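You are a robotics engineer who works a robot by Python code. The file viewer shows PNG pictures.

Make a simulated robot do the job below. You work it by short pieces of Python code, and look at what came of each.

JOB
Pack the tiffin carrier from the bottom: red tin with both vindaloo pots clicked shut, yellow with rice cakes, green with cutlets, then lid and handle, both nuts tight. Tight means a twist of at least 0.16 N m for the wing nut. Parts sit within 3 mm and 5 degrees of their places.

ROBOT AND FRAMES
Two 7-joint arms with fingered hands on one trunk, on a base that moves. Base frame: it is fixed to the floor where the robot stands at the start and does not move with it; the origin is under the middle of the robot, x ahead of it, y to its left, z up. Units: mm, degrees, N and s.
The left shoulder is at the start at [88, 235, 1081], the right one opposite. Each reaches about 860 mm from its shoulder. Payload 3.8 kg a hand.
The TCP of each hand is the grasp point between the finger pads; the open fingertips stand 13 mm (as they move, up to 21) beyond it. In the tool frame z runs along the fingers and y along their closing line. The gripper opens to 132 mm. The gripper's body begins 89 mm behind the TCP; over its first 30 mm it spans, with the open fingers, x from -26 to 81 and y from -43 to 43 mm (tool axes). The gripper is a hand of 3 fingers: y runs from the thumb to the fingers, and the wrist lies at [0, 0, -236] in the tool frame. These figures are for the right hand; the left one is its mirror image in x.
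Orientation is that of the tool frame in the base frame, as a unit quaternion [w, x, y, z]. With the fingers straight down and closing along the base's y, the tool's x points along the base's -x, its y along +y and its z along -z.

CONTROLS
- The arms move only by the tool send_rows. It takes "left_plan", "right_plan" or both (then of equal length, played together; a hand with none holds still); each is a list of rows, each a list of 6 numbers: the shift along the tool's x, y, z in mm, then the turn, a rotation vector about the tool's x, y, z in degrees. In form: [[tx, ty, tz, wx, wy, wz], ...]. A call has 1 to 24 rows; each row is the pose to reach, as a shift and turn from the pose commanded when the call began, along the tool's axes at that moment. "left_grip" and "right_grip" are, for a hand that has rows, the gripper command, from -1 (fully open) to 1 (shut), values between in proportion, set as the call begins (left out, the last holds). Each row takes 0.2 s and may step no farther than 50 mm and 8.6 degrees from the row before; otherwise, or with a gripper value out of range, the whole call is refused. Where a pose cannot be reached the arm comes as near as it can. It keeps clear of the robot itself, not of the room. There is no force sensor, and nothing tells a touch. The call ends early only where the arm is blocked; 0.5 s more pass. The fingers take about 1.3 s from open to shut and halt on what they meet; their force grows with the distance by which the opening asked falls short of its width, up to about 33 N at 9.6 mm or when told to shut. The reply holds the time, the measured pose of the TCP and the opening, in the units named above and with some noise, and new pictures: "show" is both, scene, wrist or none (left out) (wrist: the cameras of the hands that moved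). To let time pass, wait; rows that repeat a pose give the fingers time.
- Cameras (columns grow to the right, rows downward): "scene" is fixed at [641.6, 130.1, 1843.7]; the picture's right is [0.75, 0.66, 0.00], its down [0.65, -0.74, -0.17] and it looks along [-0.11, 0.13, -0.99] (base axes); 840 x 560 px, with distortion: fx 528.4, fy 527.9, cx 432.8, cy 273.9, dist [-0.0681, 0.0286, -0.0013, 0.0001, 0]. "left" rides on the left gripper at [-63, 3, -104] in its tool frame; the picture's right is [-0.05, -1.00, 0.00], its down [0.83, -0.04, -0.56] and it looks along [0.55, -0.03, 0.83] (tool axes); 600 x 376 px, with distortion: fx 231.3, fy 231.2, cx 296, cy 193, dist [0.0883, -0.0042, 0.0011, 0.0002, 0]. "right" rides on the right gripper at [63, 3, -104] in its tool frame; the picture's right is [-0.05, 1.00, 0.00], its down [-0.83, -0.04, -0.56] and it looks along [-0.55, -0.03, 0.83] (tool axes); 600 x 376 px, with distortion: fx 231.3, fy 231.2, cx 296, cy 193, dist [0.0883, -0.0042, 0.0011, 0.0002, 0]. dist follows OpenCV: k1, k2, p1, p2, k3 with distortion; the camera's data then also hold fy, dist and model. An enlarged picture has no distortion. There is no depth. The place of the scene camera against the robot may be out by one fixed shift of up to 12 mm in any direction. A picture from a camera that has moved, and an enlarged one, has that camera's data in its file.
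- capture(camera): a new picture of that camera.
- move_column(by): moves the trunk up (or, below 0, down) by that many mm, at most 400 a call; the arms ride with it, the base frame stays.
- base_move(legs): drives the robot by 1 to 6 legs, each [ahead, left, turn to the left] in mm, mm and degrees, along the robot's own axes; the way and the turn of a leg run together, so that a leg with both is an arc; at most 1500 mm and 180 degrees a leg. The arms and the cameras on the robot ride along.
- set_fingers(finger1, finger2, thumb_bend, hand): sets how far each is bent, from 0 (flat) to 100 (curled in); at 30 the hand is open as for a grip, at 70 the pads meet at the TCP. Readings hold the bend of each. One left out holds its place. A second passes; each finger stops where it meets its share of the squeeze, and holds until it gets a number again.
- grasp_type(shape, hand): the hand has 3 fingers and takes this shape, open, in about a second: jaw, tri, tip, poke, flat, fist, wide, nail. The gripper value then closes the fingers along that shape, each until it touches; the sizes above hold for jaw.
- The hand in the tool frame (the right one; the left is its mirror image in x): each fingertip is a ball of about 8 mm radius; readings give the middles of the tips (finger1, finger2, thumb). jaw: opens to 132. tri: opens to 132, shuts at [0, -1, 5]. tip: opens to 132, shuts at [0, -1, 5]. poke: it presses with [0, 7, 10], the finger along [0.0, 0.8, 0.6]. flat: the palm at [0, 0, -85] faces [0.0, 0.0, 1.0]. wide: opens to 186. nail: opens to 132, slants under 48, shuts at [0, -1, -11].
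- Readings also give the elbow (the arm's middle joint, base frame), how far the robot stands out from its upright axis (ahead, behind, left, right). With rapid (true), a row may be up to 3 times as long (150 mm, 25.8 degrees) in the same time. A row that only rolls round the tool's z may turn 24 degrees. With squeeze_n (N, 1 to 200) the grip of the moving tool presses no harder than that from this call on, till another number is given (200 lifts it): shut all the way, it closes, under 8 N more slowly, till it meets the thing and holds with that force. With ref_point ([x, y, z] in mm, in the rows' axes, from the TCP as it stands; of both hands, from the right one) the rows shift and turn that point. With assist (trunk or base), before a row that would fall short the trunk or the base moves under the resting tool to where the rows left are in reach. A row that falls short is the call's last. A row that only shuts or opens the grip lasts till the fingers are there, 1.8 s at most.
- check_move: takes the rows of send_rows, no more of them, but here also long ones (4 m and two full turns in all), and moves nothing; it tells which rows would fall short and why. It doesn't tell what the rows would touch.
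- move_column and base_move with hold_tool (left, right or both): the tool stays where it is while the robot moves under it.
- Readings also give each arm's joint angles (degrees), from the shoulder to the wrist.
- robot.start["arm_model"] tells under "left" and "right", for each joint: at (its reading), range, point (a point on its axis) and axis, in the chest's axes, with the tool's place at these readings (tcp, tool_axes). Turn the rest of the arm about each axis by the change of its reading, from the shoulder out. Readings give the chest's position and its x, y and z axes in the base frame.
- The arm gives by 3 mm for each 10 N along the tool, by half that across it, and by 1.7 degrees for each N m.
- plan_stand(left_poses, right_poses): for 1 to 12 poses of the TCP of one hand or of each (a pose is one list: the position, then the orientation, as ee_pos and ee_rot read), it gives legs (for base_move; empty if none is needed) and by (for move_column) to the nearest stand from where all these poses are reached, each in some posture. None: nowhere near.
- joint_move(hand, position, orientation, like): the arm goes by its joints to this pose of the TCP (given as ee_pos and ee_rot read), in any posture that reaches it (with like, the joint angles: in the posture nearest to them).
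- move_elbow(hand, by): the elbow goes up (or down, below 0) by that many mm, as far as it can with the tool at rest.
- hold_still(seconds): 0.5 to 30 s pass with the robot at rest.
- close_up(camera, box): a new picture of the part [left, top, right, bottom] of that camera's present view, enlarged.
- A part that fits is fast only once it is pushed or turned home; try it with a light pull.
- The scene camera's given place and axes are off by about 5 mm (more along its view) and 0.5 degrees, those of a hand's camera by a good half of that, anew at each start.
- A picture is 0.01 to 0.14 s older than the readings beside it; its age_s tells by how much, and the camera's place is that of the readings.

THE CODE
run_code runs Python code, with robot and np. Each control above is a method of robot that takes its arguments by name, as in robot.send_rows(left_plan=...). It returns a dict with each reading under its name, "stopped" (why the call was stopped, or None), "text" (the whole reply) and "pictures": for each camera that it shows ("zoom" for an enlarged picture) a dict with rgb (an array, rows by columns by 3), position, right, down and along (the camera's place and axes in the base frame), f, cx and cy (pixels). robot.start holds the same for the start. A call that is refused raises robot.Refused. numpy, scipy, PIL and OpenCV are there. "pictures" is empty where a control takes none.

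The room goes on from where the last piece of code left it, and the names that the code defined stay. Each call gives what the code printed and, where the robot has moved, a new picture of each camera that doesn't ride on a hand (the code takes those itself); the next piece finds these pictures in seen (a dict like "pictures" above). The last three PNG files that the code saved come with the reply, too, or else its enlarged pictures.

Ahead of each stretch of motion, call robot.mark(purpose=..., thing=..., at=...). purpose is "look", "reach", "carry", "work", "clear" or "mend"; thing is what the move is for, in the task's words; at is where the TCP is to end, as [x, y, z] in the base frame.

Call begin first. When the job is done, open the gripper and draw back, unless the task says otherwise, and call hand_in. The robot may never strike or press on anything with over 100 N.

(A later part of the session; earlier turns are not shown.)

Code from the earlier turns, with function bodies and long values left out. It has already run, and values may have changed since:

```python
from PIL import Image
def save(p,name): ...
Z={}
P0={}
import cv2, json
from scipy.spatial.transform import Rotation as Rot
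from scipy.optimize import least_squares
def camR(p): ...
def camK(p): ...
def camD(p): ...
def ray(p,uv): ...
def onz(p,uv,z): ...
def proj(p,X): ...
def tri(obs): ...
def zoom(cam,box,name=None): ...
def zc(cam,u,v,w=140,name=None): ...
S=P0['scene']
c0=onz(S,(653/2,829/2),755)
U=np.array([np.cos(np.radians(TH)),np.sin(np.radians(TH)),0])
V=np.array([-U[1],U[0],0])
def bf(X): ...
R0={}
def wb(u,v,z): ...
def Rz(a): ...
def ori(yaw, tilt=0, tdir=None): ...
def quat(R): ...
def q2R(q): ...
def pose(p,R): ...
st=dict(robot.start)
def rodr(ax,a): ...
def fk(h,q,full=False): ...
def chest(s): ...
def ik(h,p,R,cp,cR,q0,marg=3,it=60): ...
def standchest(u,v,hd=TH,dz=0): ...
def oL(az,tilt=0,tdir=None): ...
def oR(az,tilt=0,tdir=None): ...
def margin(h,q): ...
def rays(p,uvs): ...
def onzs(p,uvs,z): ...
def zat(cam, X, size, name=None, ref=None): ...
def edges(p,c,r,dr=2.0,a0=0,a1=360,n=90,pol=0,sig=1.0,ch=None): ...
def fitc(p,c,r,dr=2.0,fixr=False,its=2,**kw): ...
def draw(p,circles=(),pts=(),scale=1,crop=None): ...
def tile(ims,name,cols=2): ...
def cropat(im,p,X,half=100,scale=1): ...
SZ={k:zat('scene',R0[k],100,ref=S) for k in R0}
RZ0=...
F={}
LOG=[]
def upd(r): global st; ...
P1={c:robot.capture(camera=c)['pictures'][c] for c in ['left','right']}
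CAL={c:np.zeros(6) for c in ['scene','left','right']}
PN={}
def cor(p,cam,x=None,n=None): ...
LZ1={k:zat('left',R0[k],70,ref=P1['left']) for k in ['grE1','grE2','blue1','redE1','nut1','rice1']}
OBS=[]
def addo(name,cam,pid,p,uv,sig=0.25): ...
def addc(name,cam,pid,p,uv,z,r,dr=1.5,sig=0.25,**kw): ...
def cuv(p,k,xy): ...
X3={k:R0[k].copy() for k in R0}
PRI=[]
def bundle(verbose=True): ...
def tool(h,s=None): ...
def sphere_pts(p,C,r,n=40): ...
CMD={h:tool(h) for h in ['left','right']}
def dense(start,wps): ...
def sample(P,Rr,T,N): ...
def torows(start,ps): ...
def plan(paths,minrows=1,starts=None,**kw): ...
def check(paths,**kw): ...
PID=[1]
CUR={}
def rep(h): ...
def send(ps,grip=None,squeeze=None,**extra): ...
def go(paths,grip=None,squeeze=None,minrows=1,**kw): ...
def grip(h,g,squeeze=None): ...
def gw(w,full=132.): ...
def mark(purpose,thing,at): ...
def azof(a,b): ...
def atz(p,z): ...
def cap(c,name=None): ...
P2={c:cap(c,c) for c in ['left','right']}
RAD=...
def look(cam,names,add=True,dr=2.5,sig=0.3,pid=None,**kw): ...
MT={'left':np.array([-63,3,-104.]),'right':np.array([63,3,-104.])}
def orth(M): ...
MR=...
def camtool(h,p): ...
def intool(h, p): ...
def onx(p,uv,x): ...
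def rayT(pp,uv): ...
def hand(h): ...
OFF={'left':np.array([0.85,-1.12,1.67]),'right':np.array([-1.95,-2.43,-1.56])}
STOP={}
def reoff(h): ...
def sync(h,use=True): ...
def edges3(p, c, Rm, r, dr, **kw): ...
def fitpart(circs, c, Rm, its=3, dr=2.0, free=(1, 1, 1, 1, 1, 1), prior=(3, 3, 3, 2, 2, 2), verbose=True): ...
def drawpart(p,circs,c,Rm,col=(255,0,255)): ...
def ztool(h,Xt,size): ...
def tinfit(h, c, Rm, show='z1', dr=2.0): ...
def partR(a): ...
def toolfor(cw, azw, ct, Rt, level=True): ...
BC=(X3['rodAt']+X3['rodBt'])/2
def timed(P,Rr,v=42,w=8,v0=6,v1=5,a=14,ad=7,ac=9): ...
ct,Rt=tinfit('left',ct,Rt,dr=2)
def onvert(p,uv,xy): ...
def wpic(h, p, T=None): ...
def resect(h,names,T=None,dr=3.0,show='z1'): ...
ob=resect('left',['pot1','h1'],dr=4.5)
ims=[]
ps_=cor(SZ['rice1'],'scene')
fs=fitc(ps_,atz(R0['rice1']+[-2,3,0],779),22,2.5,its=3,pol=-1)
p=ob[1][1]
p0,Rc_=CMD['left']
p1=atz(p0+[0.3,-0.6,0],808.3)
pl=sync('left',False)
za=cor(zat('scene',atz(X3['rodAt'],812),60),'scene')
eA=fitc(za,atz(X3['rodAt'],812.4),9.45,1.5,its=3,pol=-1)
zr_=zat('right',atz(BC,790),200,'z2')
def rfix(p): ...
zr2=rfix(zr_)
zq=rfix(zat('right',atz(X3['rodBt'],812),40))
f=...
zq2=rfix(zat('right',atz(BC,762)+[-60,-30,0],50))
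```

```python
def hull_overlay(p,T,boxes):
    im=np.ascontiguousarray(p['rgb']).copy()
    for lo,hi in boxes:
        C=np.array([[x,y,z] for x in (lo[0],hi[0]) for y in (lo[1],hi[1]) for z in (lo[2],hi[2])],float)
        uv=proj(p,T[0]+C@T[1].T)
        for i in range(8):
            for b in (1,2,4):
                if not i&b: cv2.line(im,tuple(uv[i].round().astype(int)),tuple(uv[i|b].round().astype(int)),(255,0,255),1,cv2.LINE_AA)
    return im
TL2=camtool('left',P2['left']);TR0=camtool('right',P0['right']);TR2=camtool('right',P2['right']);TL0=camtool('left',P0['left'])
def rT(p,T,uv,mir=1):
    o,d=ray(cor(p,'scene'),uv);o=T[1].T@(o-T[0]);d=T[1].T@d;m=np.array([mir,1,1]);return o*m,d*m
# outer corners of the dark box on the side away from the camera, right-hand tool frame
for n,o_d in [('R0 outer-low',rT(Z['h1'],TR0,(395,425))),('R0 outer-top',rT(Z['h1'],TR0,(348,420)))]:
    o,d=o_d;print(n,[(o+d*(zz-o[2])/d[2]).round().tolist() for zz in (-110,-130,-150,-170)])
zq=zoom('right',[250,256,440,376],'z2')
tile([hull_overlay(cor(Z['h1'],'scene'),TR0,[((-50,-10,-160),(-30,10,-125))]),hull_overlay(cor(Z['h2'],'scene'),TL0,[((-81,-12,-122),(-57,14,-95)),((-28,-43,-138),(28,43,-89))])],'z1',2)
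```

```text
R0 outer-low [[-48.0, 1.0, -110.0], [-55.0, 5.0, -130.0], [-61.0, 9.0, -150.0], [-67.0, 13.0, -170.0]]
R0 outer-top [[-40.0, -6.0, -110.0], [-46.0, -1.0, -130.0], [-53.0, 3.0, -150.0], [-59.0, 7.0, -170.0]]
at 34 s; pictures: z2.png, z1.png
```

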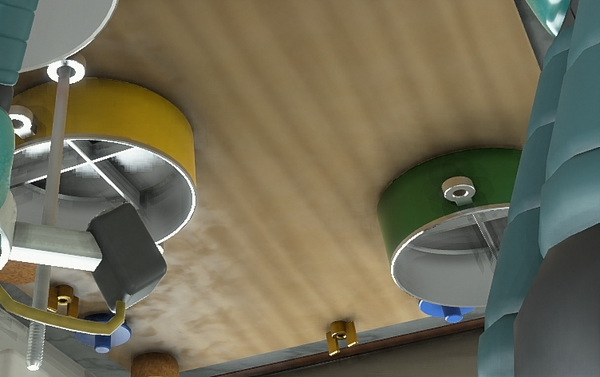

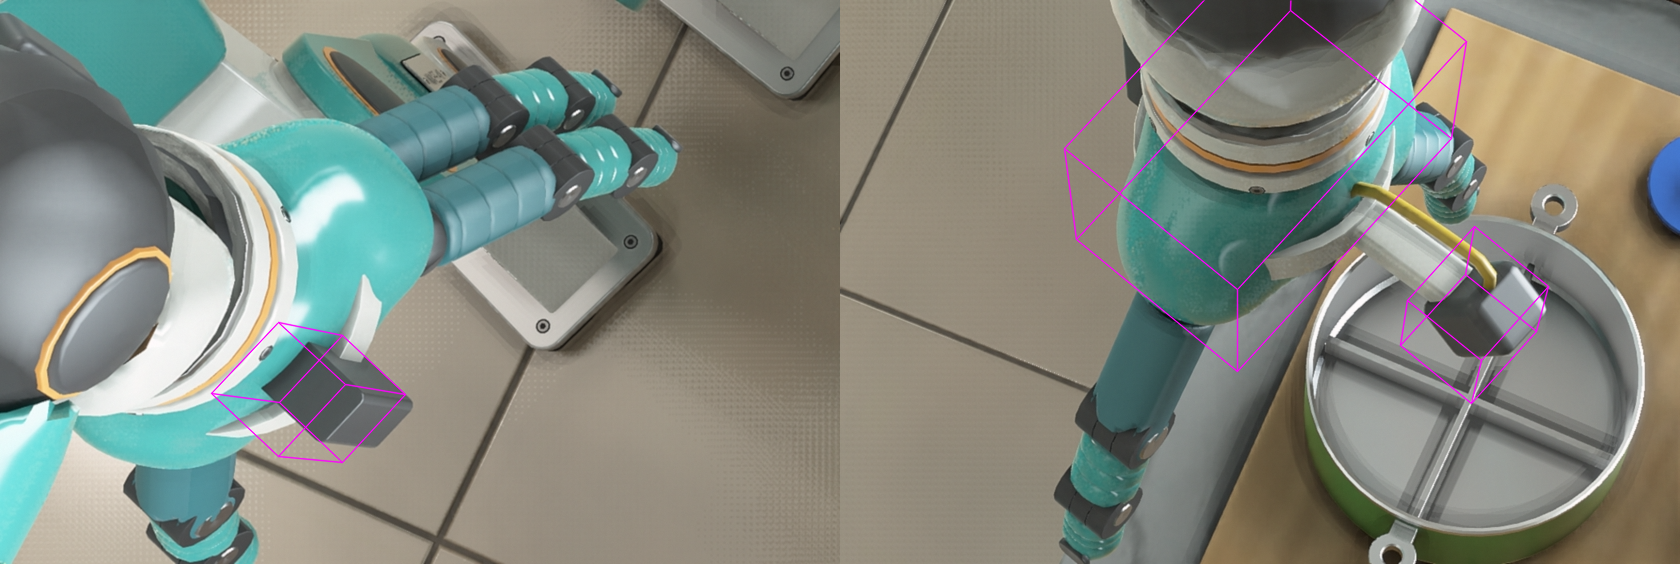

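```python
pt=intool('left',P2['left'])
for n,uv,x in [('tip23 dist',(445,288),-20),('tip23 mid',(327,357),-21.5),('tip73 dist',(270,292),-20),('tip73 mid',(220,376),-21.5),('th74 dist',(935,371),-8),('th74 mid',(975,455),-9.5)]:
    print(n,onx(pt,np.array(uv)/2-.25,x))
# re-fit with the new left view
bundle()
```

```text
tip23 dist [-20.    38.55  -3.69]
tip23 mid [-21.5   47.84 -39.06]
tip73 dist [-20.    71.74 -12.1 ]
tip73 mid [-21.5   59.42 -45.96]
th74 dist [ -8.   -76.5  -10.08]
th74 mid [ -9.5  -63.56 -41.55]
scene [-0.08 -0.31  0.06  5.41 -5.18  3.86] [0.11 0.12 0.08 2.29 2.05 2.35]
left [-0.06 -0.13 -0.43 -3.91  2.15 -1.56] [0.13 0.12 0.1  0.74 1.29 1.75]
right [ 0.14 -0.09  0.39 -1.8  -1.24  2.25] [0.09 0.08 0.09 0.67 1.26 1.77]
base [676.03 190.76 761.56] [0.48 0.45 2.24] [210.   223.1  761.56]
blue1d [430.09 677.71 762.33] [0.75 0.8  2.39] [131.27 762.93 762.33]
gr [418.38 537.74 796.22] [0.59 0.63 2.34] [ 75.76 633.9  796.22]
grE1 [442.31 459.31 790.36] [0.52 0.52 2.11] [ 73.57 551.93 790.36]
grE2 [394.54 616.22 790.38] [0.64 0.65 2.12] [ 78.05 715.89 790.38]
h1 [558.95 -52.68 758.21] [0.65 0.68 2.14] [ 21.73  29.39 758.21]
h2 [714.83  -1.8  758.24] [0.63 0.64 2.14] [185.69  28.18 758.24]
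lid [825.77 222.03 757.76] [0.6  0.53 2.18] [361.92 205.24 757.76]
lidE1 [853.71 144.97 770.2 ] [0.69 0.59 2.14] [363.97 123.29 770.2 ]
lidE2 [797.85 299.12 770.2 ] [0.57 0.51 2.15] [359.9  287.21 770.2 ]
pot1 [570.55  58.32 789.91] [0.53 0.54 2.12] [ 67.94 130.97 789.91]
pot2 [904.96  98.09 789.88] [0.75 0.66 2.12] [397.69  62.57 789.88]
red [585.67 629.73 812.6 ] [0.55 0.58 2.15] [263.59 668.05 812.6 ]
redE1 [507.74 604.16 806.51] [0.54 0.56 2.11] [181.58 668.54 806.51]
redE2 [663.59 655.08 806.52] [0.58 0.63 2.11] [345.53 667.37 806.52]
rodAt [701.56 112.9  937.98] [0.64 0.54 2.1 ] [209.5  141.16 937.98]
rodBt [650.45 268.56 937.99] [0.5  0.46 2.1 ] [210.42 305.   937.99]
rodBth [650.44 268.57 925.3 ] [0.51 0.47 2.14] [210.42 305.01 925.3 ]
yel [672.97 416.93 796.4 ] [0.44 0.55 2.69] [278.85 438.55 796.4 ]
yelE1 [698.59 339.09 790.29] [0.49 0.47 2.11] [278.46 356.61 790.29]
yelE2 [647.26 494.76 790.28] [0.49 0.52 2.11] [279.17 520.52 790.28]
rms 0.11 []
at 34 s; pictures: none, as the robot has not moved
```

```python
for h in ['left','right']:
    STOP[h[0]+'0']=dict(h=h,chain=None,read=tool(h,robot.start),cam=camtool(h,P0[h]),free=False)
    STOP[h[0]+'1']=dict(h=h,chain=tool(h,LOG[0]),read=tool(h,LOG[0]),cam=camtool(h,P1[h]),free=True)
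    STOP[h[0]+'2']=dict(h=h,chain=(np.array([587.29,629.1,890.]),ori(60.14)) if h=='left' else (np.array([566.52,29.59,950]),ori(83.5)),read=tool(h,LOG[2]),cam=camtool(h,P2[h]),free=True)
TP={}
def bundle(verbose=True):
    names=sorted({o[0] for o in OBS});pids=sorted({o[2] for o in OBS if o[2]});cams=['scene','left','right'];npid=len(pids)
    Pc=np.array([STOP[p]['cam'][0] for p in pids]);Rc=Rot.from_matrix([STOP[p]['cam'][1] for p in pids])
    Pr=np.array([STOP[p]['read'][0] for p in pids]);Rr=Rot.from_matrix([STOP[p]['read'][1] for p in pids])
    fr=np.array([bool(STOP[p]['free'] and STOP[p]['chain'] is not None) for p in pids])
    Ph=np.array([(STOP[p]['chain'] or STOP[p]['cam'])[0] for p in pids]);Rh=Rot.from_matrix([(STOP[p]['chain'] or STOP[p]['cam'])[1] for p in pids])
    hi=np.array([0 if p[0]=='l' else 1 for p in pids]);MTs=np.array([MT['left'],MT['right']])[hi];MRs=np.array([MR['left'],MR['right']])[hi]
    N=np.array([o[4] for o in OBS]);sg=np.array([o[5] for o in OBS]);ci=np.array([cams.index(o[1]) for o in OBS]);pi=np.array([pids.index(o[2]) if o[2] else npid for o in OBS]);ni=np.array([names.index(o[0]) for o in OBS])
    cs=np.array([[.5,.5,.5,8,8,9],[.3,.3,.3,2.5,2.5,3.5],[.3,.3,.3,2.5,2.5,3.5]]);X0=np.array([X3[n] for n in names])
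    x0=np.r_[np.concatenate([CAL[c] for c in cams]),OFF['left'],OFF['right'],np.zeros(6*npid),X0.ravel()]
    def un(x): return x[:18].reshape(3,6),x[18:24].reshape(2,3),x[24:24+6*npid].reshape(-1,6),x[24+6*npid:].reshape(-1,3)
    def tp(P): return Pc+P[:,3:],Rot.from_rotvec(np.radians(P[:,:3]))*Rc
    def ro(x):
        C,O,P,X=un(x);p,R=tp(P);Rm=R.as_matrix()
        cp_=np.vstack([p+np.einsum('nij,nj->ni',Rm,MTs),S['position']]);cr=np.concatenate([Rm@MRs,camR(S)[None]])
        Xc=np.einsum('nji,nj->ni',cr[pi],X[ni]-cp_[pi])-C[ci,3:];Xc=Rot.from_rotvec(np.radians(C[ci,:3])).inv().apply(Xc)
        return Xc[:,:2]-N[:,:2]*Xc[:,2:]
    def f(x):
        C,O,P,X=un(x);p,R=tp(P);Xd=dict(zip(names,X));e=ro(x)/sg[:,None];e=np.sign(e)*np.sqrt(4*(np.sqrt(1+e**2/2)-1))
        return np.r_[e.ravel(),(C/cs).ravel(),(O/5).ravel(),(P/[.08,.08,.08,.9,.9,.9]).ravel(),((p-Pr)/0.9).ravel(),(np.degrees((R*Rr.inv()).as_rotvec())/.1).ravel(),
          ((p-Ph-O[hi])[fr]/1.0).ravel(),((X-X0)/30).ravel(),np.concatenate([g(Xd) for g in PRI])]
    s=least_squares(f,x0);C,O,P,X=un(s.x);sC,sO,sP,sX=un(np.sqrt(np.diag(np.linalg.inv(s.jac.T@s.jac))));p,R=tp(P)
    for i,c in enumerate(cams): CAL[c]=C[i];print(c,C[i],sC[i])
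    print('off',O.round(1).tolist(),'used',OFF)
    for i,q in enumerate(pids):
        TP[q]=(p[i],R[i].as_matrix())
        if verbose: print(q,'true-cam',P[i,3:],P[i,:3],'true-read',p[i]-Pr[i],'true-chain',p[i]-Ph[i])
    for i,n in enumerate(names):
        X3[n]=X[i]
        if verbose>1: print(n,X[i],sX[i],bf(X[i]))
    e=ro(s.x);print('rms',np.sqrt((e**2).mean()).round(2),[(o[0],o[2],e[i].round(1).tolist()) for i,o in enumerate(OBS) if np.linalg.norm(e[i])>0.8])
bundle(2)
def bp(p,pid): return wpic('left' if pid[0]=='l' else 'right',p,TP[pid])
ZB=X3['h1'][2]-3.5;BC=(X3['rodAt']+X3['rodBt'])/2;ba=azof(X3['rodAt'],X3['rodBt']);print(ZB,BC,ba)
# blue lids
p1_=cor(SZ['blue1'],'scene');p2_=bp(LZ1['blue1'],'l1');p3_=bp(Z['lg'],'l0')
ims=[]
for p,sc in ((p1_,4),(p2_,3),(p3_,5),(bp(P2['left'],'l2'),10)):
    ims.append(cropat(draw(p,[(X3['blue1d'],24.4),(X3['blue1d']+[0,0,12],6.8),(X3['blue1d'],6.8)],scale=sc),p,X3['blue1d']+[0,0,5],200,sc))
tile(ims,'z1',4)
```

```text
scene [-0.11 -0.29  0.05  5.03 -5.73  3.77] [0.11 0.12 0.08 2.31 2.07 2.36]
left [-0.   -0.13 -0.43 -4.03  1.91 -1.46] [0.13 0.12 0.09 0.77 1.31 1.76]
right [ 0.12 -0.11  0.39 -1.28 -1.21  1.97] [0.08 0.08 0.08 0.72 1.27 1.78]
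off [[1.4, -0.5, 0.9], [-1.2, -0.9, -0.6]] used {'left': array([ 1.29, -0.63,  1.14]), 'right': array([-1.  , -1.2 , -0.52])}
l0 true-cam [-0.18 -1.04 -0.58] [ 0.01 -0.01 -0.01] true-read [0.84 0.5  0.32] true-chain [-0.18 -1.04 -0.58]
l1 true-cam [-0.4   0.18 -0.73] [-0.02 -0.   -0.04] true-read [ 0.82 -0.37  1.08] true-chain [ 0.82 -0.37  1.08]
l12 true-cam [-0.73  0.63 -0.51] [-0.07 -0.03 -0.03] true-read [ 1.22 -1.23  0.17] true-chain [ 1.8  -1.18  1.9 ]
l2 true-cam [-0.26  0.26  0.26] [-0.02  0.01  0.01] true-read [-0.19  0.09  0.18] true-chain [ 1.72 -0.11 -0.22]
r0 true-cam [-0.27 -0.57  0.21] [-0.    0.02  0.  ] true-read [0.29 0.44 0.08] true-chain [-0.27 -0.57  0.21]
r1 true-cam [-0.51 -0.58 -0.9 ] [ 0.06  0.13 -0.03] true-read [-1.08 -0.28 -0.16] true-chain [-1.08 -0.28 -0.16]
r2 true-cam [0.68 0.74 0.46] [ 0.04 -0.03 -0.01] true-read [-0.24  1.19  0.13] true-chain [-1.46 -1.6  -1.17]
base [676.07 190.73 761.49] [0.49 0.46 2.25] [210.02 223.06 761.49]
blue1d [430.21 677.64 762.29] [0.76 0.8  2.38] [131.37 762.82 762.29]
gr [418.35 537.85 795.87] [0.61 0.64 2.34] [ 75.77 634.01 795.87]
grE1 [442.25 459.42 789.96] [0.53 0.53 2.11] [ 73.54 552.05 789.96]
grE2 [394.56 616.34 789.97] [0.65 0.66 2.11] [ 78.11 716.   789.97]
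h1 [558.98 -52.74 758.14] [0.65 0.68 2.15] [ 21.73  29.32 758.14]
h2 [714.91  -1.86 758.18] [0.63 0.64 2.15] [185.75  28.09 758.18]
lid [825.88 222.02 757.72] [0.61 0.54 2.19] [362.02 205.2  757.72]
lidE1 [853.84 144.95 770.17] [0.69 0.6  2.15] [364.08 123.23 770.17]
lidE2 [797.92 299.13 770.16] [0.59 0.52 2.15] [359.97 287.19 770.16]
pot1 [570.56  58.31 789.94] [0.53 0.54 2.13] [ 67.95 130.96 789.94]
pot2 [905.08  98.05 789.92] [0.75 0.67 2.13] [397.8   62.5  789.92]
red [585.64 629.9  812.26] [0.59 0.6  2.16] [263.62 668.23 812.26]
redE1 [507.67 604.27 806.22] [0.57 0.58 2.12] [181.55 668.66 806.22]
redE2 [663.6  655.31 806.23] [0.63 0.66 2.12] [345.61 667.59 806.23]
rodAt [701.57 112.86 937.96] [0.65 0.56 2.1 ] [209.49 141.12 937.96]
rodBt [650.44 268.56 937.96] [0.52 0.47 2.11] [210.41 305.   937.96]
rodBth [650.43 268.57 925.29] [0.53 0.49 2.15] [210.41 305.01 925.29]
yel [673.02 417.02 796.11] [0.47 0.56 2.69] [278.94 438.62 796.11]
yelE1 [698.7  339.17 789.99] [0.51 0.49 2.11] [278.59 356.65 789.99]
yelE2 [647.31 494.87 789.99] [0.52 0.54 2.11] [279.26 520.61 789.99]
rms 0.11 []
754.6444637322236 [676.   190.71 937.96] 89.6797959031676
at 34 s; pictures: z1.png
```

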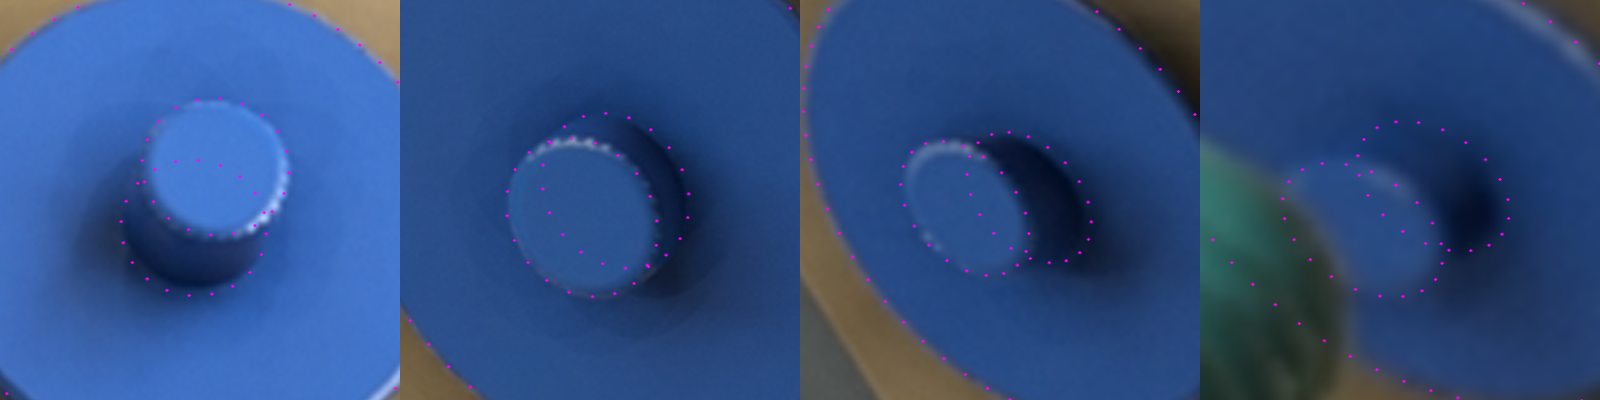

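```python
pb=cor(Z['bk'],'scene')
f=fitc(pb,onz(pb,(453,305),762.3),24.4,2,its=3,pol=-1,ch=[-1,0,1]);X3['blue2d']=f['c'];RAD['blue2d']=(24.4,-1);print('blue2',f['c'],bf(f['c']),f['r'],f['n'])
addo('blue2d','scene',None,pb,proj(pb,f['c'])[0],0.4)
for uv in [(481,520),(560,290),(670,10)]: print(uv,[bf(onz(pb,uv,zz))[:2].round(1).tolist() for zz in (795,800,820,828)])
pr1=bp(P1['right'],'r1')
for uv in [(310,266),(311,282),(313,292),(250,268),(570,270),(570,279)]: print(uv,[bf(onz(pr1,uv,zz))[:2].round(1).tolist() for zz in (790,795,800,820,828)])
im=P1['right']['rgb'];tile([cv2.resize(im[245:320,250:370],None,fx=7,fy=7,interpolation=cv2.INTER_CUBIC),cv2.resize(im[215:290,500:600],None,fx=7,fy=7,interpolation=cv2.INTER_CUBIC)],'z1',2)
zq=zoom('right',[0,130,130,212],'z2')
```

```text
blue2 [720.86 683.18 762.3 ] [408.76 675.85 762.3 ] 24.54483767292248 90
(481, 520) [[436.3, 590.8], [435.0, 588.9], [429.7, 581.1], [427.6, 578.0]]
(560, 290) [[434.6, 680.9], [433.2, 678.5], [428.0, 669.0], [425.9, 665.2]]
(670, 10) [[437.0, 795.6], [435.6, 792.7], [430.4, 781.0], [428.2, 776.3]]
(310, 266) [[445.8, 230.7], [439.6, 230.9], [433.4, 231.0], [408.6, 231.5], [398.7, 231.7]]
(311, 282) [[501.4, 229.4], [494.4, 229.6], [487.4, 229.7], [459.4, 230.3], [448.1, 230.5]]
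(313, 292) [[539.6, 231.9], [532.0, 232.0], [524.4, 232.1], [494.1, 232.5], [482.0, 232.7]]
(250, 268) [[438.4, 98.1], [432.3, 100.2], [426.2, 102.2], [401.9, 110.5], [392.2, 113.8]]
(570, 270) [[488.0, 748.6], [481.2, 741.1], [474.4, 733.6], [447.1, 703.7], [436.2, 691.7]]
(570, 279) [[517.0, 761.6], [509.8, 753.9], [502.6, 746.2], [473.6, 715.5], [462.0, 703.2]]
at 34 s; pictures: z1.png, z2.png
```

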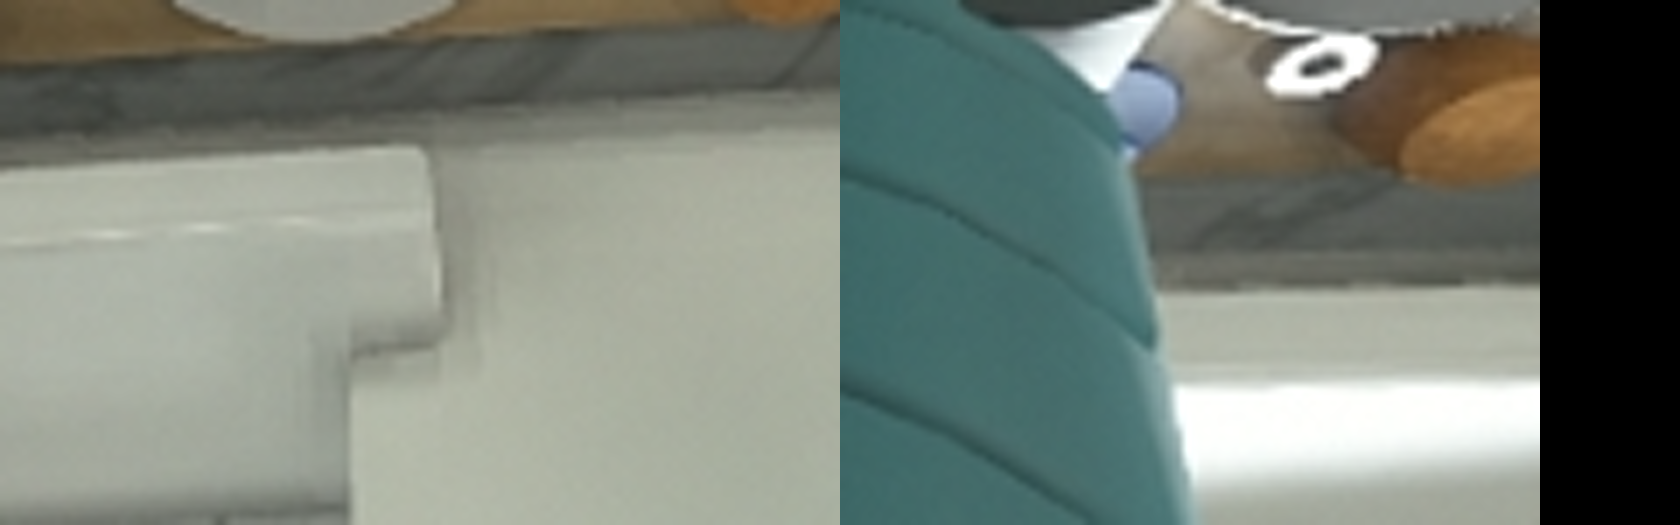

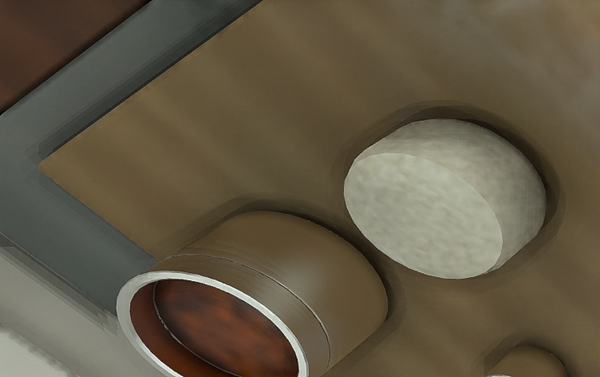

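```python
ims=[]
for k in ['rice1','rice2','rice3','rice4','cut1','cut2','cut3','cut4']:
    p=cor(SZ[k],'scene');zt=ZB+(24 if k[0]=='r' else 22)
    c=onz(p,proj(SZ[k],F[k]['c'])[0],zt);f=fitc(p,c,20.5,1.3,its=2,fixr=True);X3[k]=f['c'];RAD[k]=(20.5,0);print(k,f['c'],bf(f['c']),f['n'])
    ims.append(cropat(draw(p,[(f['c'],20.5),(f['c']-[0,0,11],22)],scale=2),p,f['c'],170,2))
tile(ims,'z1',4)
SILL=434.
def handpts(h,w):
    # spheres (x,y,z,r) of the hand in the tool frame for an opening w
    t=w/2+8.5;S_=[]
    yd=np.interp(t,[8,23,42,74,91,102],[25,38,50,72,84,92]);zd=np.interp(t,[8,23,42,74,91,102],[-2,-5,-12,-13,-22,-28]);zt=np.interp(t,[74,91,102],[5,-6,-12])
    ym=np.interp(t,[8,23,42,74,91,102],[42,48,54,58,68,74]);zm=np.interp(t,[8,23,42,74,91,102],[-36,-40,-46,-46,-51,-55])
    def capsule(a,b,r0,r1,n=6):
        for s in np.linspace(0,1,n): S_.append(list(np.array(a)*(1-s)+np.array(b)*s)+[r0*(1-s)+r1*s])
    for x,sg,e in ((12,1,0),(-12,1,0),(0,-1,1)):
        tip=(x,sg*t,zt);d=(x,sg*(yd+e),zd);m=(x,sg*(ym+5*e),zm);b=(x,sg*30,-95)
        capsule(tip,d,8,9.5);capsule(d,m,9.5,11.5,7);capsule(m,b,11.5,12,9)
    capsule((0,-18,-112),(0,18,-112),28,28,5);capsule((0,0,-130),(0,0,-190),36,38,5);S_.append([0,0,-236,50])
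    capsule((-30,0,-137),(-44,0,-137),14,14,3);capsule((28,3,-125),(66,3,-112),11,11,5);S_.append([69,3,-110,19])
    S_=np.array(S_)
    if h=='left': S_[:,0]*=-1
    return S_
def dbox(Q,lo,hi): d=np.maximum(np.array(lo)-Q,Q-np.array(hi));return np.linalg.norm(np.maximum(d,0),axis=1)+np.minimum(d.max(1),0)
def dcyl(X,c,r,z0,z1,rin=None):
    q=np.hypot(X[:,0]-c[0],X[:,1]-c[1]);dr_=q-r if rin is None else np.maximum(q-r,rin-q);dz=np.maximum(z0-X[:,2],X[:,2]-z1)
    return np.hypot(np.maximum(dr_,0),np.maximum(dz,0))+np.minimum(np.maximum(dr_,dz),0)
OBJ={}
for k in ['rice1','rice2','rice3','rice4','cut1','cut2','cut3','cut4']: OBJ[k]=(X3[k],22,ZB,X3[k][2],None)
for k in ['pot1','pot2']: OBJ[k]=(X3[k],24.6,ZB,790,None)
OBJ['yel']=(X3['yel'],68,ZB,796,66);OBJ['gr']=(X3['gr'],68,ZB,796,66);OBJ['stack']=(BC,68,ZB,818.6,66);OBJ['lid']=(X3['lid'],68,ZB,758,None);OBJ['lidknob']=(X3['lid'],15,ZB,771,None)
for k in ['rodAt','rodBt']: OBJ[k]=(X3[k],3.1,ZB,938,None)
for k in ['lidE1','lidE2','yelE1','yelE2','grE1','grE2']: OBJ[k]=(X3[k],9.5,ZB,X3[k][2],None)
for k in ['nut1','nut2']: X3[k]=onz(cor(SZ[k],'scene'),proj(SZ[k],R0[k])[0],765);OBJ[k]=(X3[k],17,ZB,780,None)
BOX={'sillR':((SILL,-600,798),(600,232,830)),'sillL':((SILL,575,798),(600,1400,830)),'wall':((488,195,0),(700,605,3000)),'rack':((40,-260,700),(300,-35,900)),'bin':((-40,850,700),(460,1300,860)),'handle':((55,18,750),(155,38,795))}
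def clear(h,poses,w,skip=(),extra=None,top=4,quiet=False):
    H=handpts(h,w)
    if extra is not None: H=np.vstack([H,extra])
    X=np.concatenate([p+H[:,:3]@R.T for p,R in poses]);r=np.tile(H[:,3],len(poses));Q=np.c_[(X-c0)@U,(X-c0)@V,X[:,2]];out={}
    for k,(c,rr,z0,z1,rin) in OBJ.items():
        if k not in skip: out[k]=(dcyl(X,c,rr,z0,z1,rin)-r).min()
    for k,(lo,hi) in BOX.items():
        if k not in skip: out[k]=(dbox(Q,lo,hi)-r).min()
    if 'board' not in skip: out['board']=(X[:,2]-r-ZB).min()
    o=sorted(out.items(),key=lambda kv:kv[1])
    if not quiet: print('  clear',h,[(k,round(float(v),1)) for k,v in o[:top]])
    return o
def pathposes(h,path,start=None):
    P,Rr=dense(start or CMD[h],path);i=np.linspace(0,len(P)-1,120).astype(int);return [(P[k],Rr[int(k)].as_matrix()) for k in i]
Rb=oL(180,4);pb2=atz(X3['blue2d'],775.5)-U*1.0
pre=pb2-U*35+[0,0,70]
path=[(atz(CMD['left'][0],985),CMD['left'][1],28),(wb(260,420,975),oL(150,2),80),(pre,Rb)]
clear('left',pathposes('left',path),152,skip=['stack']);check({'left':path})
clear('left',pathposes('left',[(pb2-U*3+[0,0,18],Rb,12),(pb2,Rb)],(pre,Rb)),30)
```

```text
rice1 [552.82 141.21 778.64] [ 77.44 215.2  778.64] 44
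rice2 [659.52  42.16 778.64] [147.19  87.42 778.64] 42
rice3 [831.58  75.86 778.64] [321.05  64.78 778.64] 59
rice4 [783.14 449.79 778.64] [393.76 434.75 778.64] 70
cut1 [747.72  76.5  776.64] [241.73  91.99 776.64] 80
cut2 [813.62 368.29 776.64] [396.81 347.8  776.64] 77
cut3 [756.43 538.   776.64] [396.42 526.88 776.64] 85
cut4 [689.49 762.83 776.64] [404.28 761.33 776.64] 90
  clear left [('rodBt', 29.1), ('rodAt', 38.4), ('sillL', 44.6), ('board', 47.4)]
23 rows; every row is in reach
left fingertips at the last pose, as now bent (base frame): [[698.0, 601.0, 840.0], [721.0, 607.0, 842.0], [662.0, 743.0, 842.0]]
  clear left [('sillL', 5.4), ('nut2', 5.5), ('board', 7.0), ('cut4', 14.2)]
at 34 s; pictures: scene, z1.png
```

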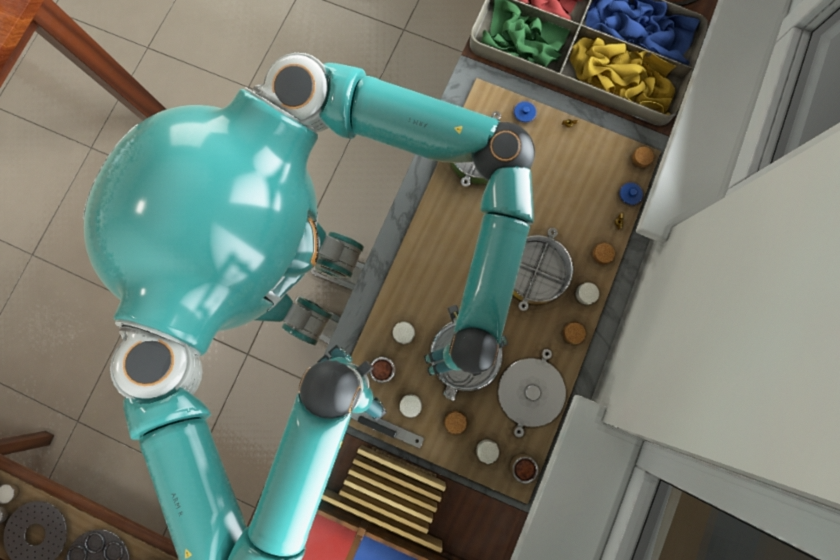

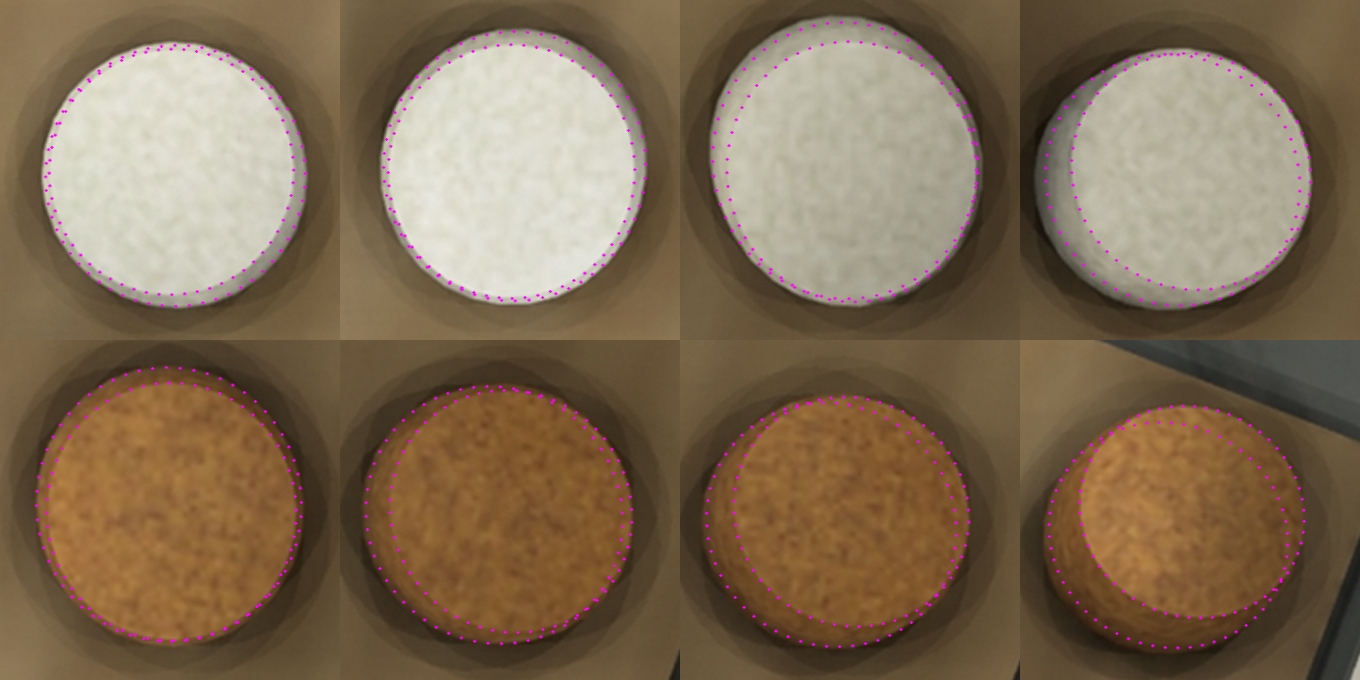

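```python
mark('clear','red tin',pre)
ps=plan({'left':path},v=45,w=8.3);ps['left']=[CMD['left']]+ps['left'];print(len(ps['left']))
send(ps,grip={'left':gw(152,186)});hand('left');pl=sync('left')
Image.fromarray(pl['rgb']).resize((1200,752),Image.LANCZOS).save('left.png')
def look(h,names,dr=2.5,add=True,show='z1',nmin=55,sig=0.3,**kw):
    # fit known circles in the hand camera (placed by the commanded pose); returns fits
    pid=h[0]+str(PID[0]);p0=wpic(h,cap(h)) if h!='scene' else cor(cap(h),h);ims=[];out={}
    for k in names:
        r,pol=RAD[k];z=zat(h,X3[k],max(40,2.8*r),ref=p0);z=wpic(h,z) if h!='scene' else cor(z,h)
        kk=dict(pol=pol);kk.update(kw)
        if k.startswith('blue'): kk['ch']=[-1,0,1]
        try: f=fitc(z,X3[k],r,dr,its=3,**kk)
        except Exception as e: print(k,'no fit');continue
        out[k]=f;print(k,'d',(f['c']-X3[k])[:2],'r',round(f['r'],2),f['n']);ims.append(cropat(draw(z,[(f['c'],f['r'])]),z,f['c'],180))
        if add and f['n']>=nmin: addo(k,h,pid if h!='scene' else None,z,proj(z,f['c'])[0],sig)
    if show and ims: tile(ims,show,min(4,len(ims)))
    return out
o=look('left',['blue2d'],dr=3)
zs=cor(zat('scene',atz(BC,812),170,'z2'),'scene')
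```

```text
24
left at [373.2 677.  845. ] err [ 0.08  1.24 -0.5 ] [0.09 0.41 0.06] w 151.2 q [104.4, 71.4, -78.8, 55.3, -81.9, 81.9, 99.5]
left clock 40.2 w 151.2 bend [21.0, 21.0, 17.0] [[-11.6, 84.0, -0.8], [11.8, 83.8, -0.8], [0.2, -84.7, -1.9]]
left cam [-0.03  2.38  0.31] read [ 0.08  1.24 -0.5 ] rot [0.05 0.36 0.04]
blue2d d [ 1.8  -0.44] r 24.71 90
at 40 s; pictures: scene, left.png, z1.png, z2.png
```

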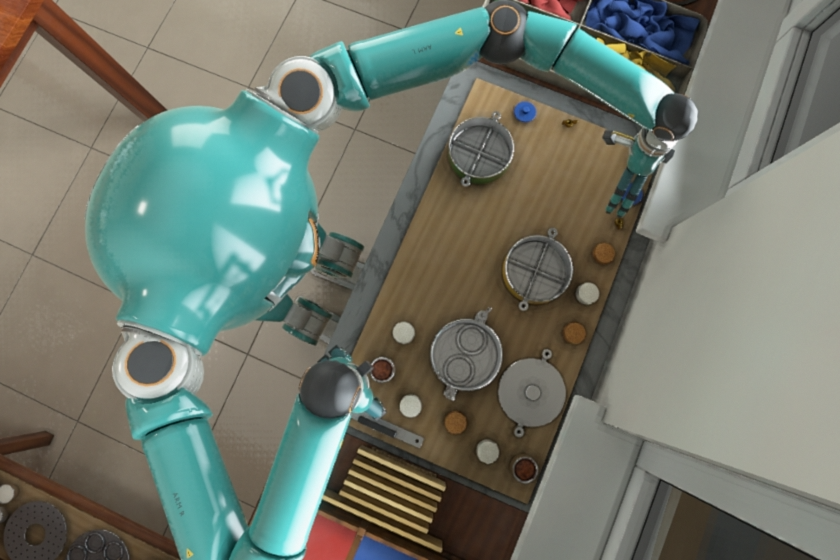

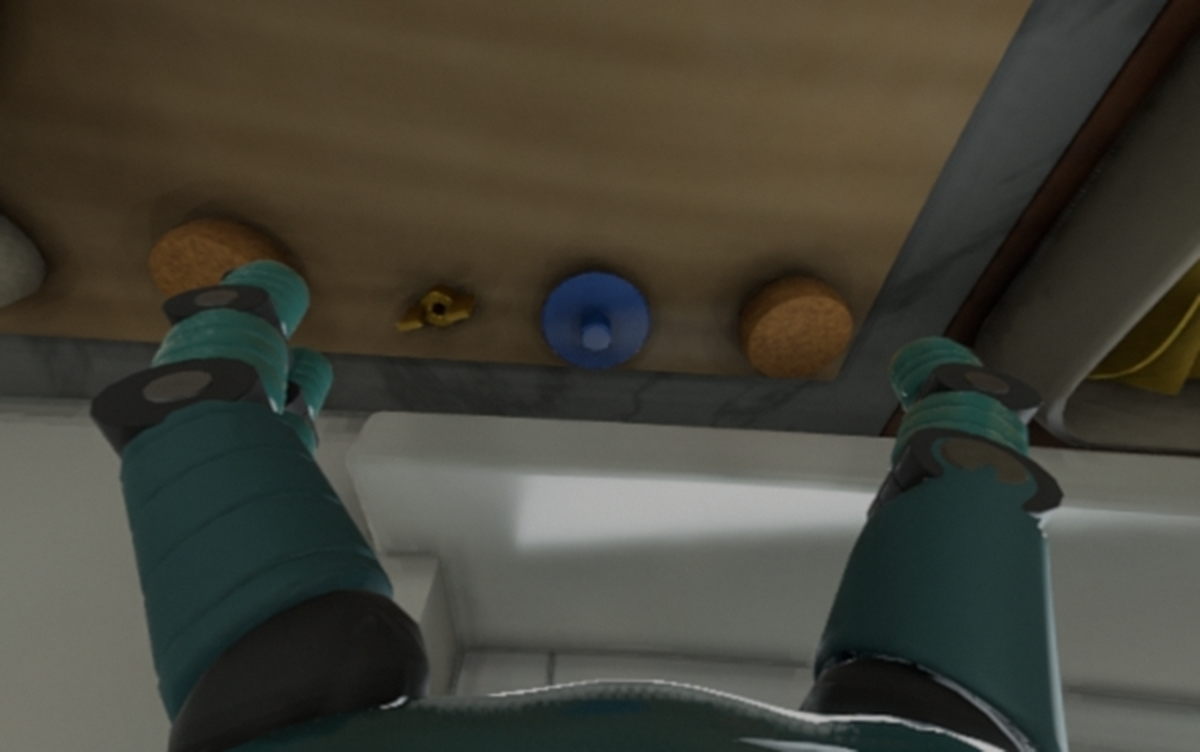

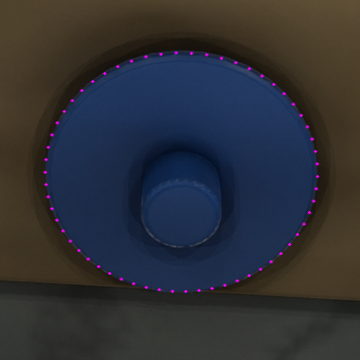

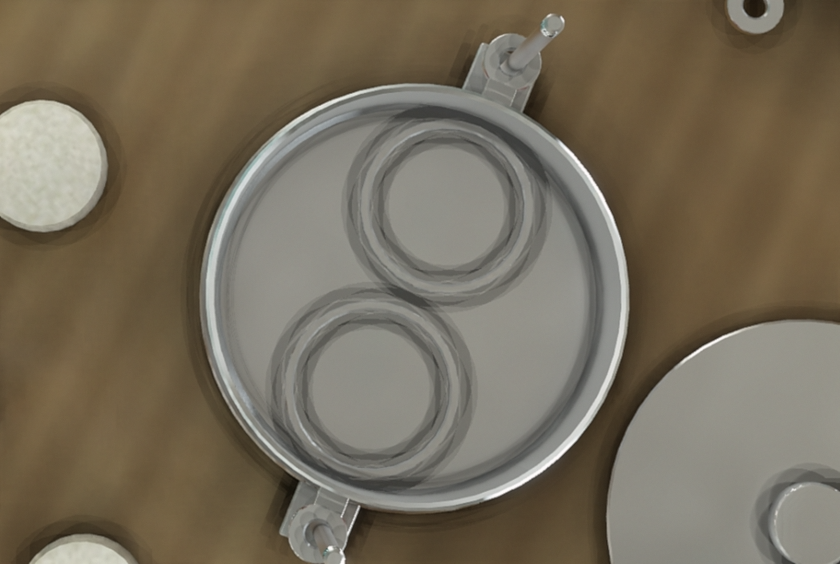

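```python
def pose_now(h):
    pid=h[0]+str(PID[0]);s=STOP.get(pid)
    if s is None: return CMD[h]
    R=Rot.from_matrix([s['cam'][1],s['read'][1]]).mean().as_matrix();m=(s['cam'][0]+s['read'][0])/2
    k=0.35 if s['free'] else 0.8
    return CMD[h][0]+k*(m-CMD[h][0]),R
def wpic(h,p,T=None):
    T=T or pose_now(h);q=dict(p.get('raw',p));q.pop('raw',None);q['position']=T[0]+T[1]@MT[h];q['right'],q['down'],q['along']=(T[1]@MR[h]).T;return cor(q,h)
for k in ['cut1','cut2','cut3','cut4','rice4']:
    p=cor(SZ[k],'scene');addo(k,'scene',None,p,proj(p,X3[k])[0],0.35)
PRI.append(lambda X:[(X['blue1d'][2]-X['blue2d'][2])/.2]+[(X['cut1'][2]-X[k][2])/.3 for k in ['cut2','cut3','cut4']])
o=look('left',['cut4'],dr=2.5)
bundle(1);ZB=X3['h1'][2]-3.5
print(X3['blue2d'],bf(X3['blue2d']),X3['cut4'],ZB)
pw=wpic('left',CUR['left'],TP['l%d'%PID[0]])
for uv in [(600,421),(600,476),(420,414)]: print([bf(onz(pw,np.array(uv)/2,zz))[:2].round(1).tolist() for zz in (795,800,825,830)])
zn=wpic('left',zat('left',X3['nut2'],40,'z2',ref=pw),TP['l%d'%PID[0]]);Z['nut2L']=zn
```

```text
cut4 d [0.46 0.15] r 20.28 85
scene [-0.13 -0.25  0.09  4.45 -6.15  3.07] [0.1  0.11 0.07 2.2  2.04 2.24]
left [-0.02 -0.17 -0.43 -3.94  1.73 -1.81] [0.13 0.11 0.09 0.63 1.28 1.71]
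right [ 0.11 -0.13  0.41 -1.09 -1.12  1.64] [0.08 0.08 0.08 0.7  1.26 1.74]
off [[1.4, -0.2, 0.9], [-1.2, -0.9, -0.6]] used {'left': array([ 1.29, -0.45,  1.13]), 'right': array([-1.  , -1.2 , -0.52])}
l0 true-cam [-0.28 -0.93 -0.51] [ 0.02 -0.01 -0.01] true-read [0.74 0.61 0.39] true-chain [-0.28 -0.93 -0.51]
l1 true-cam [-0.42  0.31 -0.69] [-0.02 -0.   -0.04] true-read [ 0.81 -0.24  1.12] true-chain [ 0.81 -0.24  1.12]
l12 true-cam [-0.51  0.67 -0.51] [-0.07 -0.03 -0.03] true-read [ 1.45 -1.19  0.16] true-chain [ 2.03 -1.14  1.9 ]
l15 true-cam [-0.13 -1.09 -0.58] [0.03 0.05 0.01] true-read [-0.23  0.04  0.24] true-chain [1.14 0.65 0.87]
l2 true-cam [-0.12  0.36  0.31] [-0.02  0.    0.01] true-read [-0.06  0.18  0.23] true-chain [ 1.85 -0.02 -0.17]
r0 true-cam [-0.38 -0.54  0.17] [-0.    0.02  0.  ] true-read [0.18 0.47 0.05] true-chain [-0.38 -0.54  0.17]
r1 true-cam [-0.49 -0.56 -0.88] [ 0.06  0.13 -0.03] true-read [-1.06 -0.26 -0.13] true-chain [-1.06 -0.26 -0.13]
r2 true-cam [0.71 0.82 0.48] [ 0.05 -0.03 -0.01] true-read [-0.2   1.27  0.15] true-chain [-1.42 -1.52 -1.15]
rms 0.11 []
[721.36 683.51 762.84] [409.33 676.   762.84] [689.98 764.13 775.44] 754.883186143824
[[439.7, 679.9], [435.3, 679.6], [413.0, 678.0], [408.6, 677.6]]
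[[475.3, 682.3], [469.7, 681.9], [441.6, 679.9], [436.0, 679.5]]
[[440.3, 602.1], [435.9, 604.3], [413.5, 615.5], [409.0, 617.7]]
at 40 s; pictures: z1.png, z2.png
```

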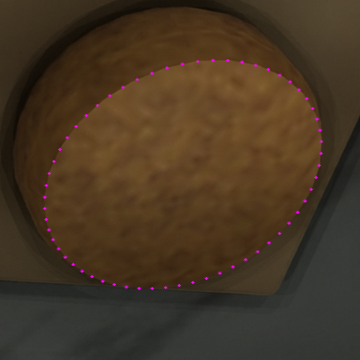

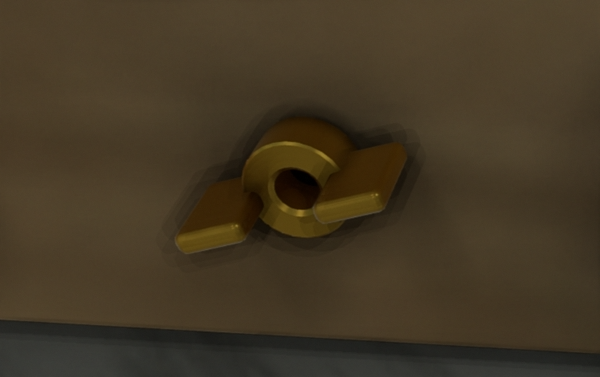

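```python
pb2=atz(X3['blue2d'],775.5)-U*0.8-[0,0.6,0]
Rb=oL(180,4)
mark('reach','pot lid',pb2)
path=[(pb2-U*4+[0,0,32],Rb,16),(pb2,Rb)]
ps=plan({'left':path},v=14,v1=3,ad=3);print([bf(p).round().tolist() for p,R in ps['left']])
send(ps,grip={'left':gw(28,186)});hand('left');pl=sync('left')
def lidfit(h,c,Rm=None,show='z1',dr=2.0,free=(1,1,1,1,1,0),size=75):
    # pot lid in the tool frame; origin at the middle of the disc's top
    Rm=partR(0) if Rm is None else Rm
    z=ztool(h,c,size);B=[-1,0,1]
    circs=[(z,(0,0,0),24.5,dict(n=120,pol=-1,ch=B)),(z,(0,0,12),6.5,dict(n=50,dr=1.0,w=.7))]
    c,Rm=fitpart(circs,c,Rm,dr=dr,free=free,prior=(3,3,3,4,4,4))
    if show: tile([cv2.resize(drawpart(z,circs,c,Rm),None,fx=1.5,fy=1.5,interpolation=cv2.INTER_CUBIC)],show,1)
    print('  lid in tool',c,'up',Rm[:,2].round(3).tolist());return c,Rm
T=pose_now('left');cl,Rl=lidfit('left',T[1].T@(X3['blue2d']-T[0]),T[1].T@np.eye(3))
Image.fromarray(pl['rgb']).resize((1200,752),Image.LANCZOS).save('left.png')
```

```text
[[379.0, 676.0, 838.0], [388.0, 676.0, 828.0], [396.0, 676.0, 818.0], [402.0, 675.0, 806.0], [406.0, 675.0, 795.0], [407.0, 675.0, 786.0], [408.0, 675.0, 779.0], [408.0, 675.0, 776.0]]
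left at [407.6 675.9 774.4] err [-0.9   0.24 -1.1 ] [ 0.28 -0.02  0.17] w 41.7 q [100.3, 57.4, -78.7, 32.5, -81.9, 77.0, 89.0]
left clock 42.3 w 41.7 bend [60.0, 60.0, 55.0] [[-12.7, 23.8, 5.3], [11.5, 24.2, 6.2], [0.5, -36.3, 4.2]]
left cam [-0.63  1.19 -0.57] read [-0.9   0.24 -1.1 ] rot [0.27 0.01 0.09]
  fit [(68, 37, -0.01), (28, 21, 0.05)]
  lid in tool [ 0.13 -0.42 11.42] up [0.038, -0.018, -0.999]
at 42 s; pictures: scene, z1.png, left.png
```

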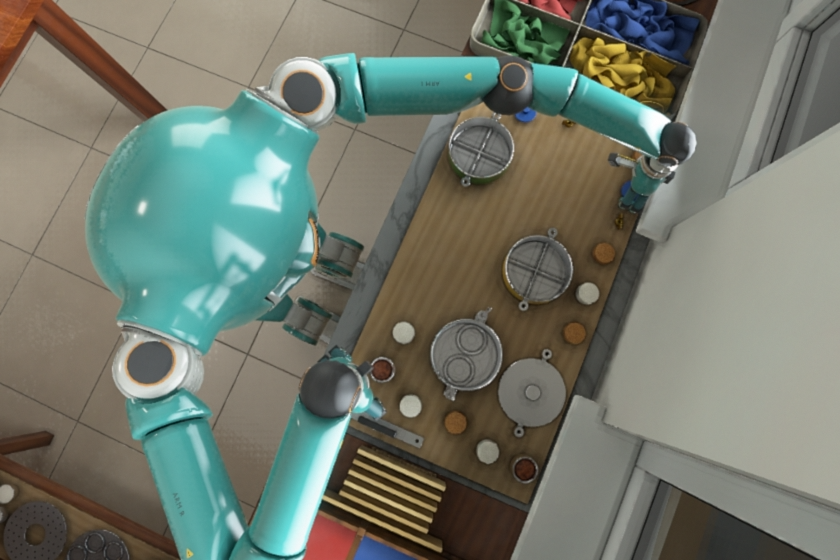

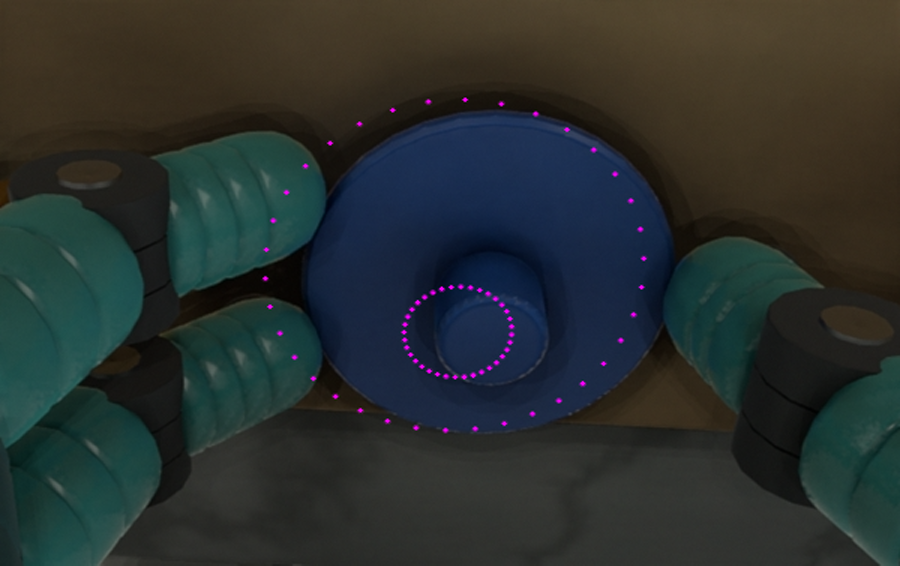

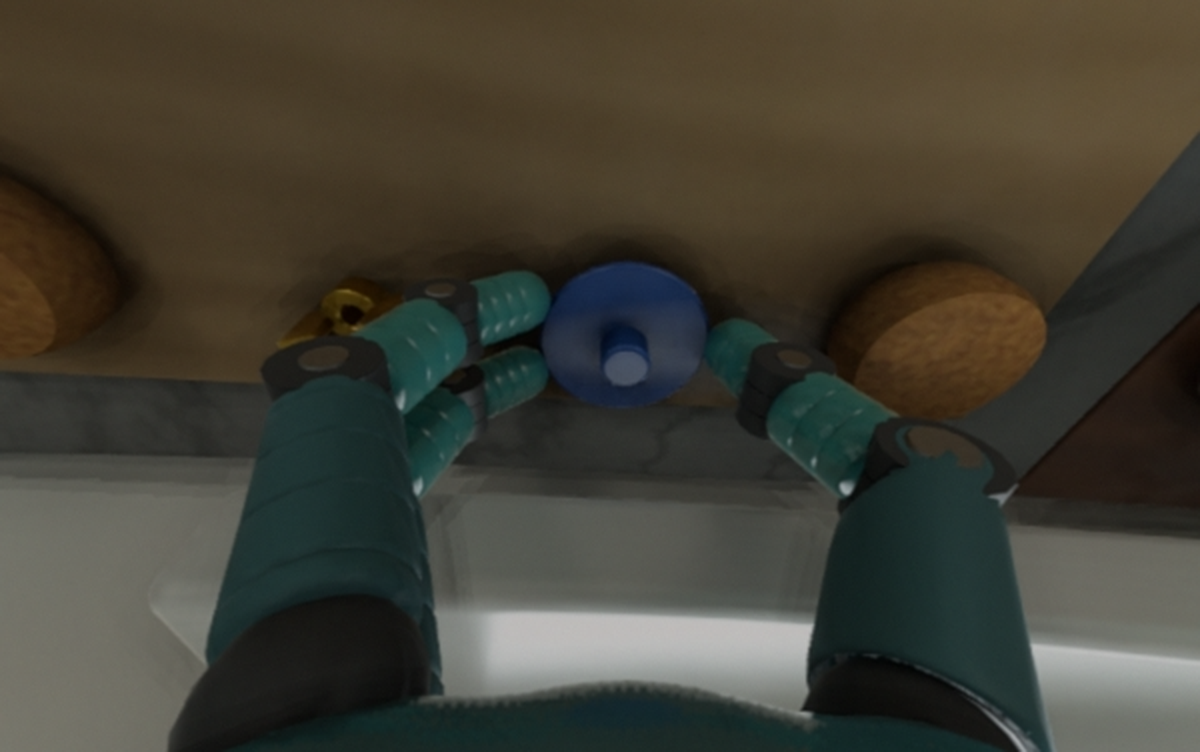

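```python
cl,Rl=lidfit('left',np.array([0.5,-4.7,10.5]),T[1].T@np.eye(3),dr=2.5)
print('expected up',T[1].T[:,2],'world',T[0]+T[1]@cl, 'TCP',T[0])
for t in st['left_fingertips']:
    q=Rl.T@(np.array(t)-cl);print(q,np.hypot(q[0],q[1]),np.hypot(np.hypot(q[0],q[1])-24.5,q[2]))
zs=zat('scene',X3['blue2d'],70,'z2')
```

```text
fit [(101, 95, -0.01), (44, 21, 0.32)]
  lid in tool [ 1.86 -5.03 13.33] up [0.045, -0.005, -0.999]
expected up [ 0.07 -0.   -1.  ] world [721.32 688.67 762.01] TCP [720.29 682.95 775.16]
[ -4.93 -32.11   7.23] 32.484867821851694 10.772724879924393
[ 18.15 -24.77   7.42] 30.70868970961392 9.673368195261228
[-11.63  29.04   9.22] 31.278405838322204 11.440654332843476
at 42 s; pictures: z1.png, z2.png
```

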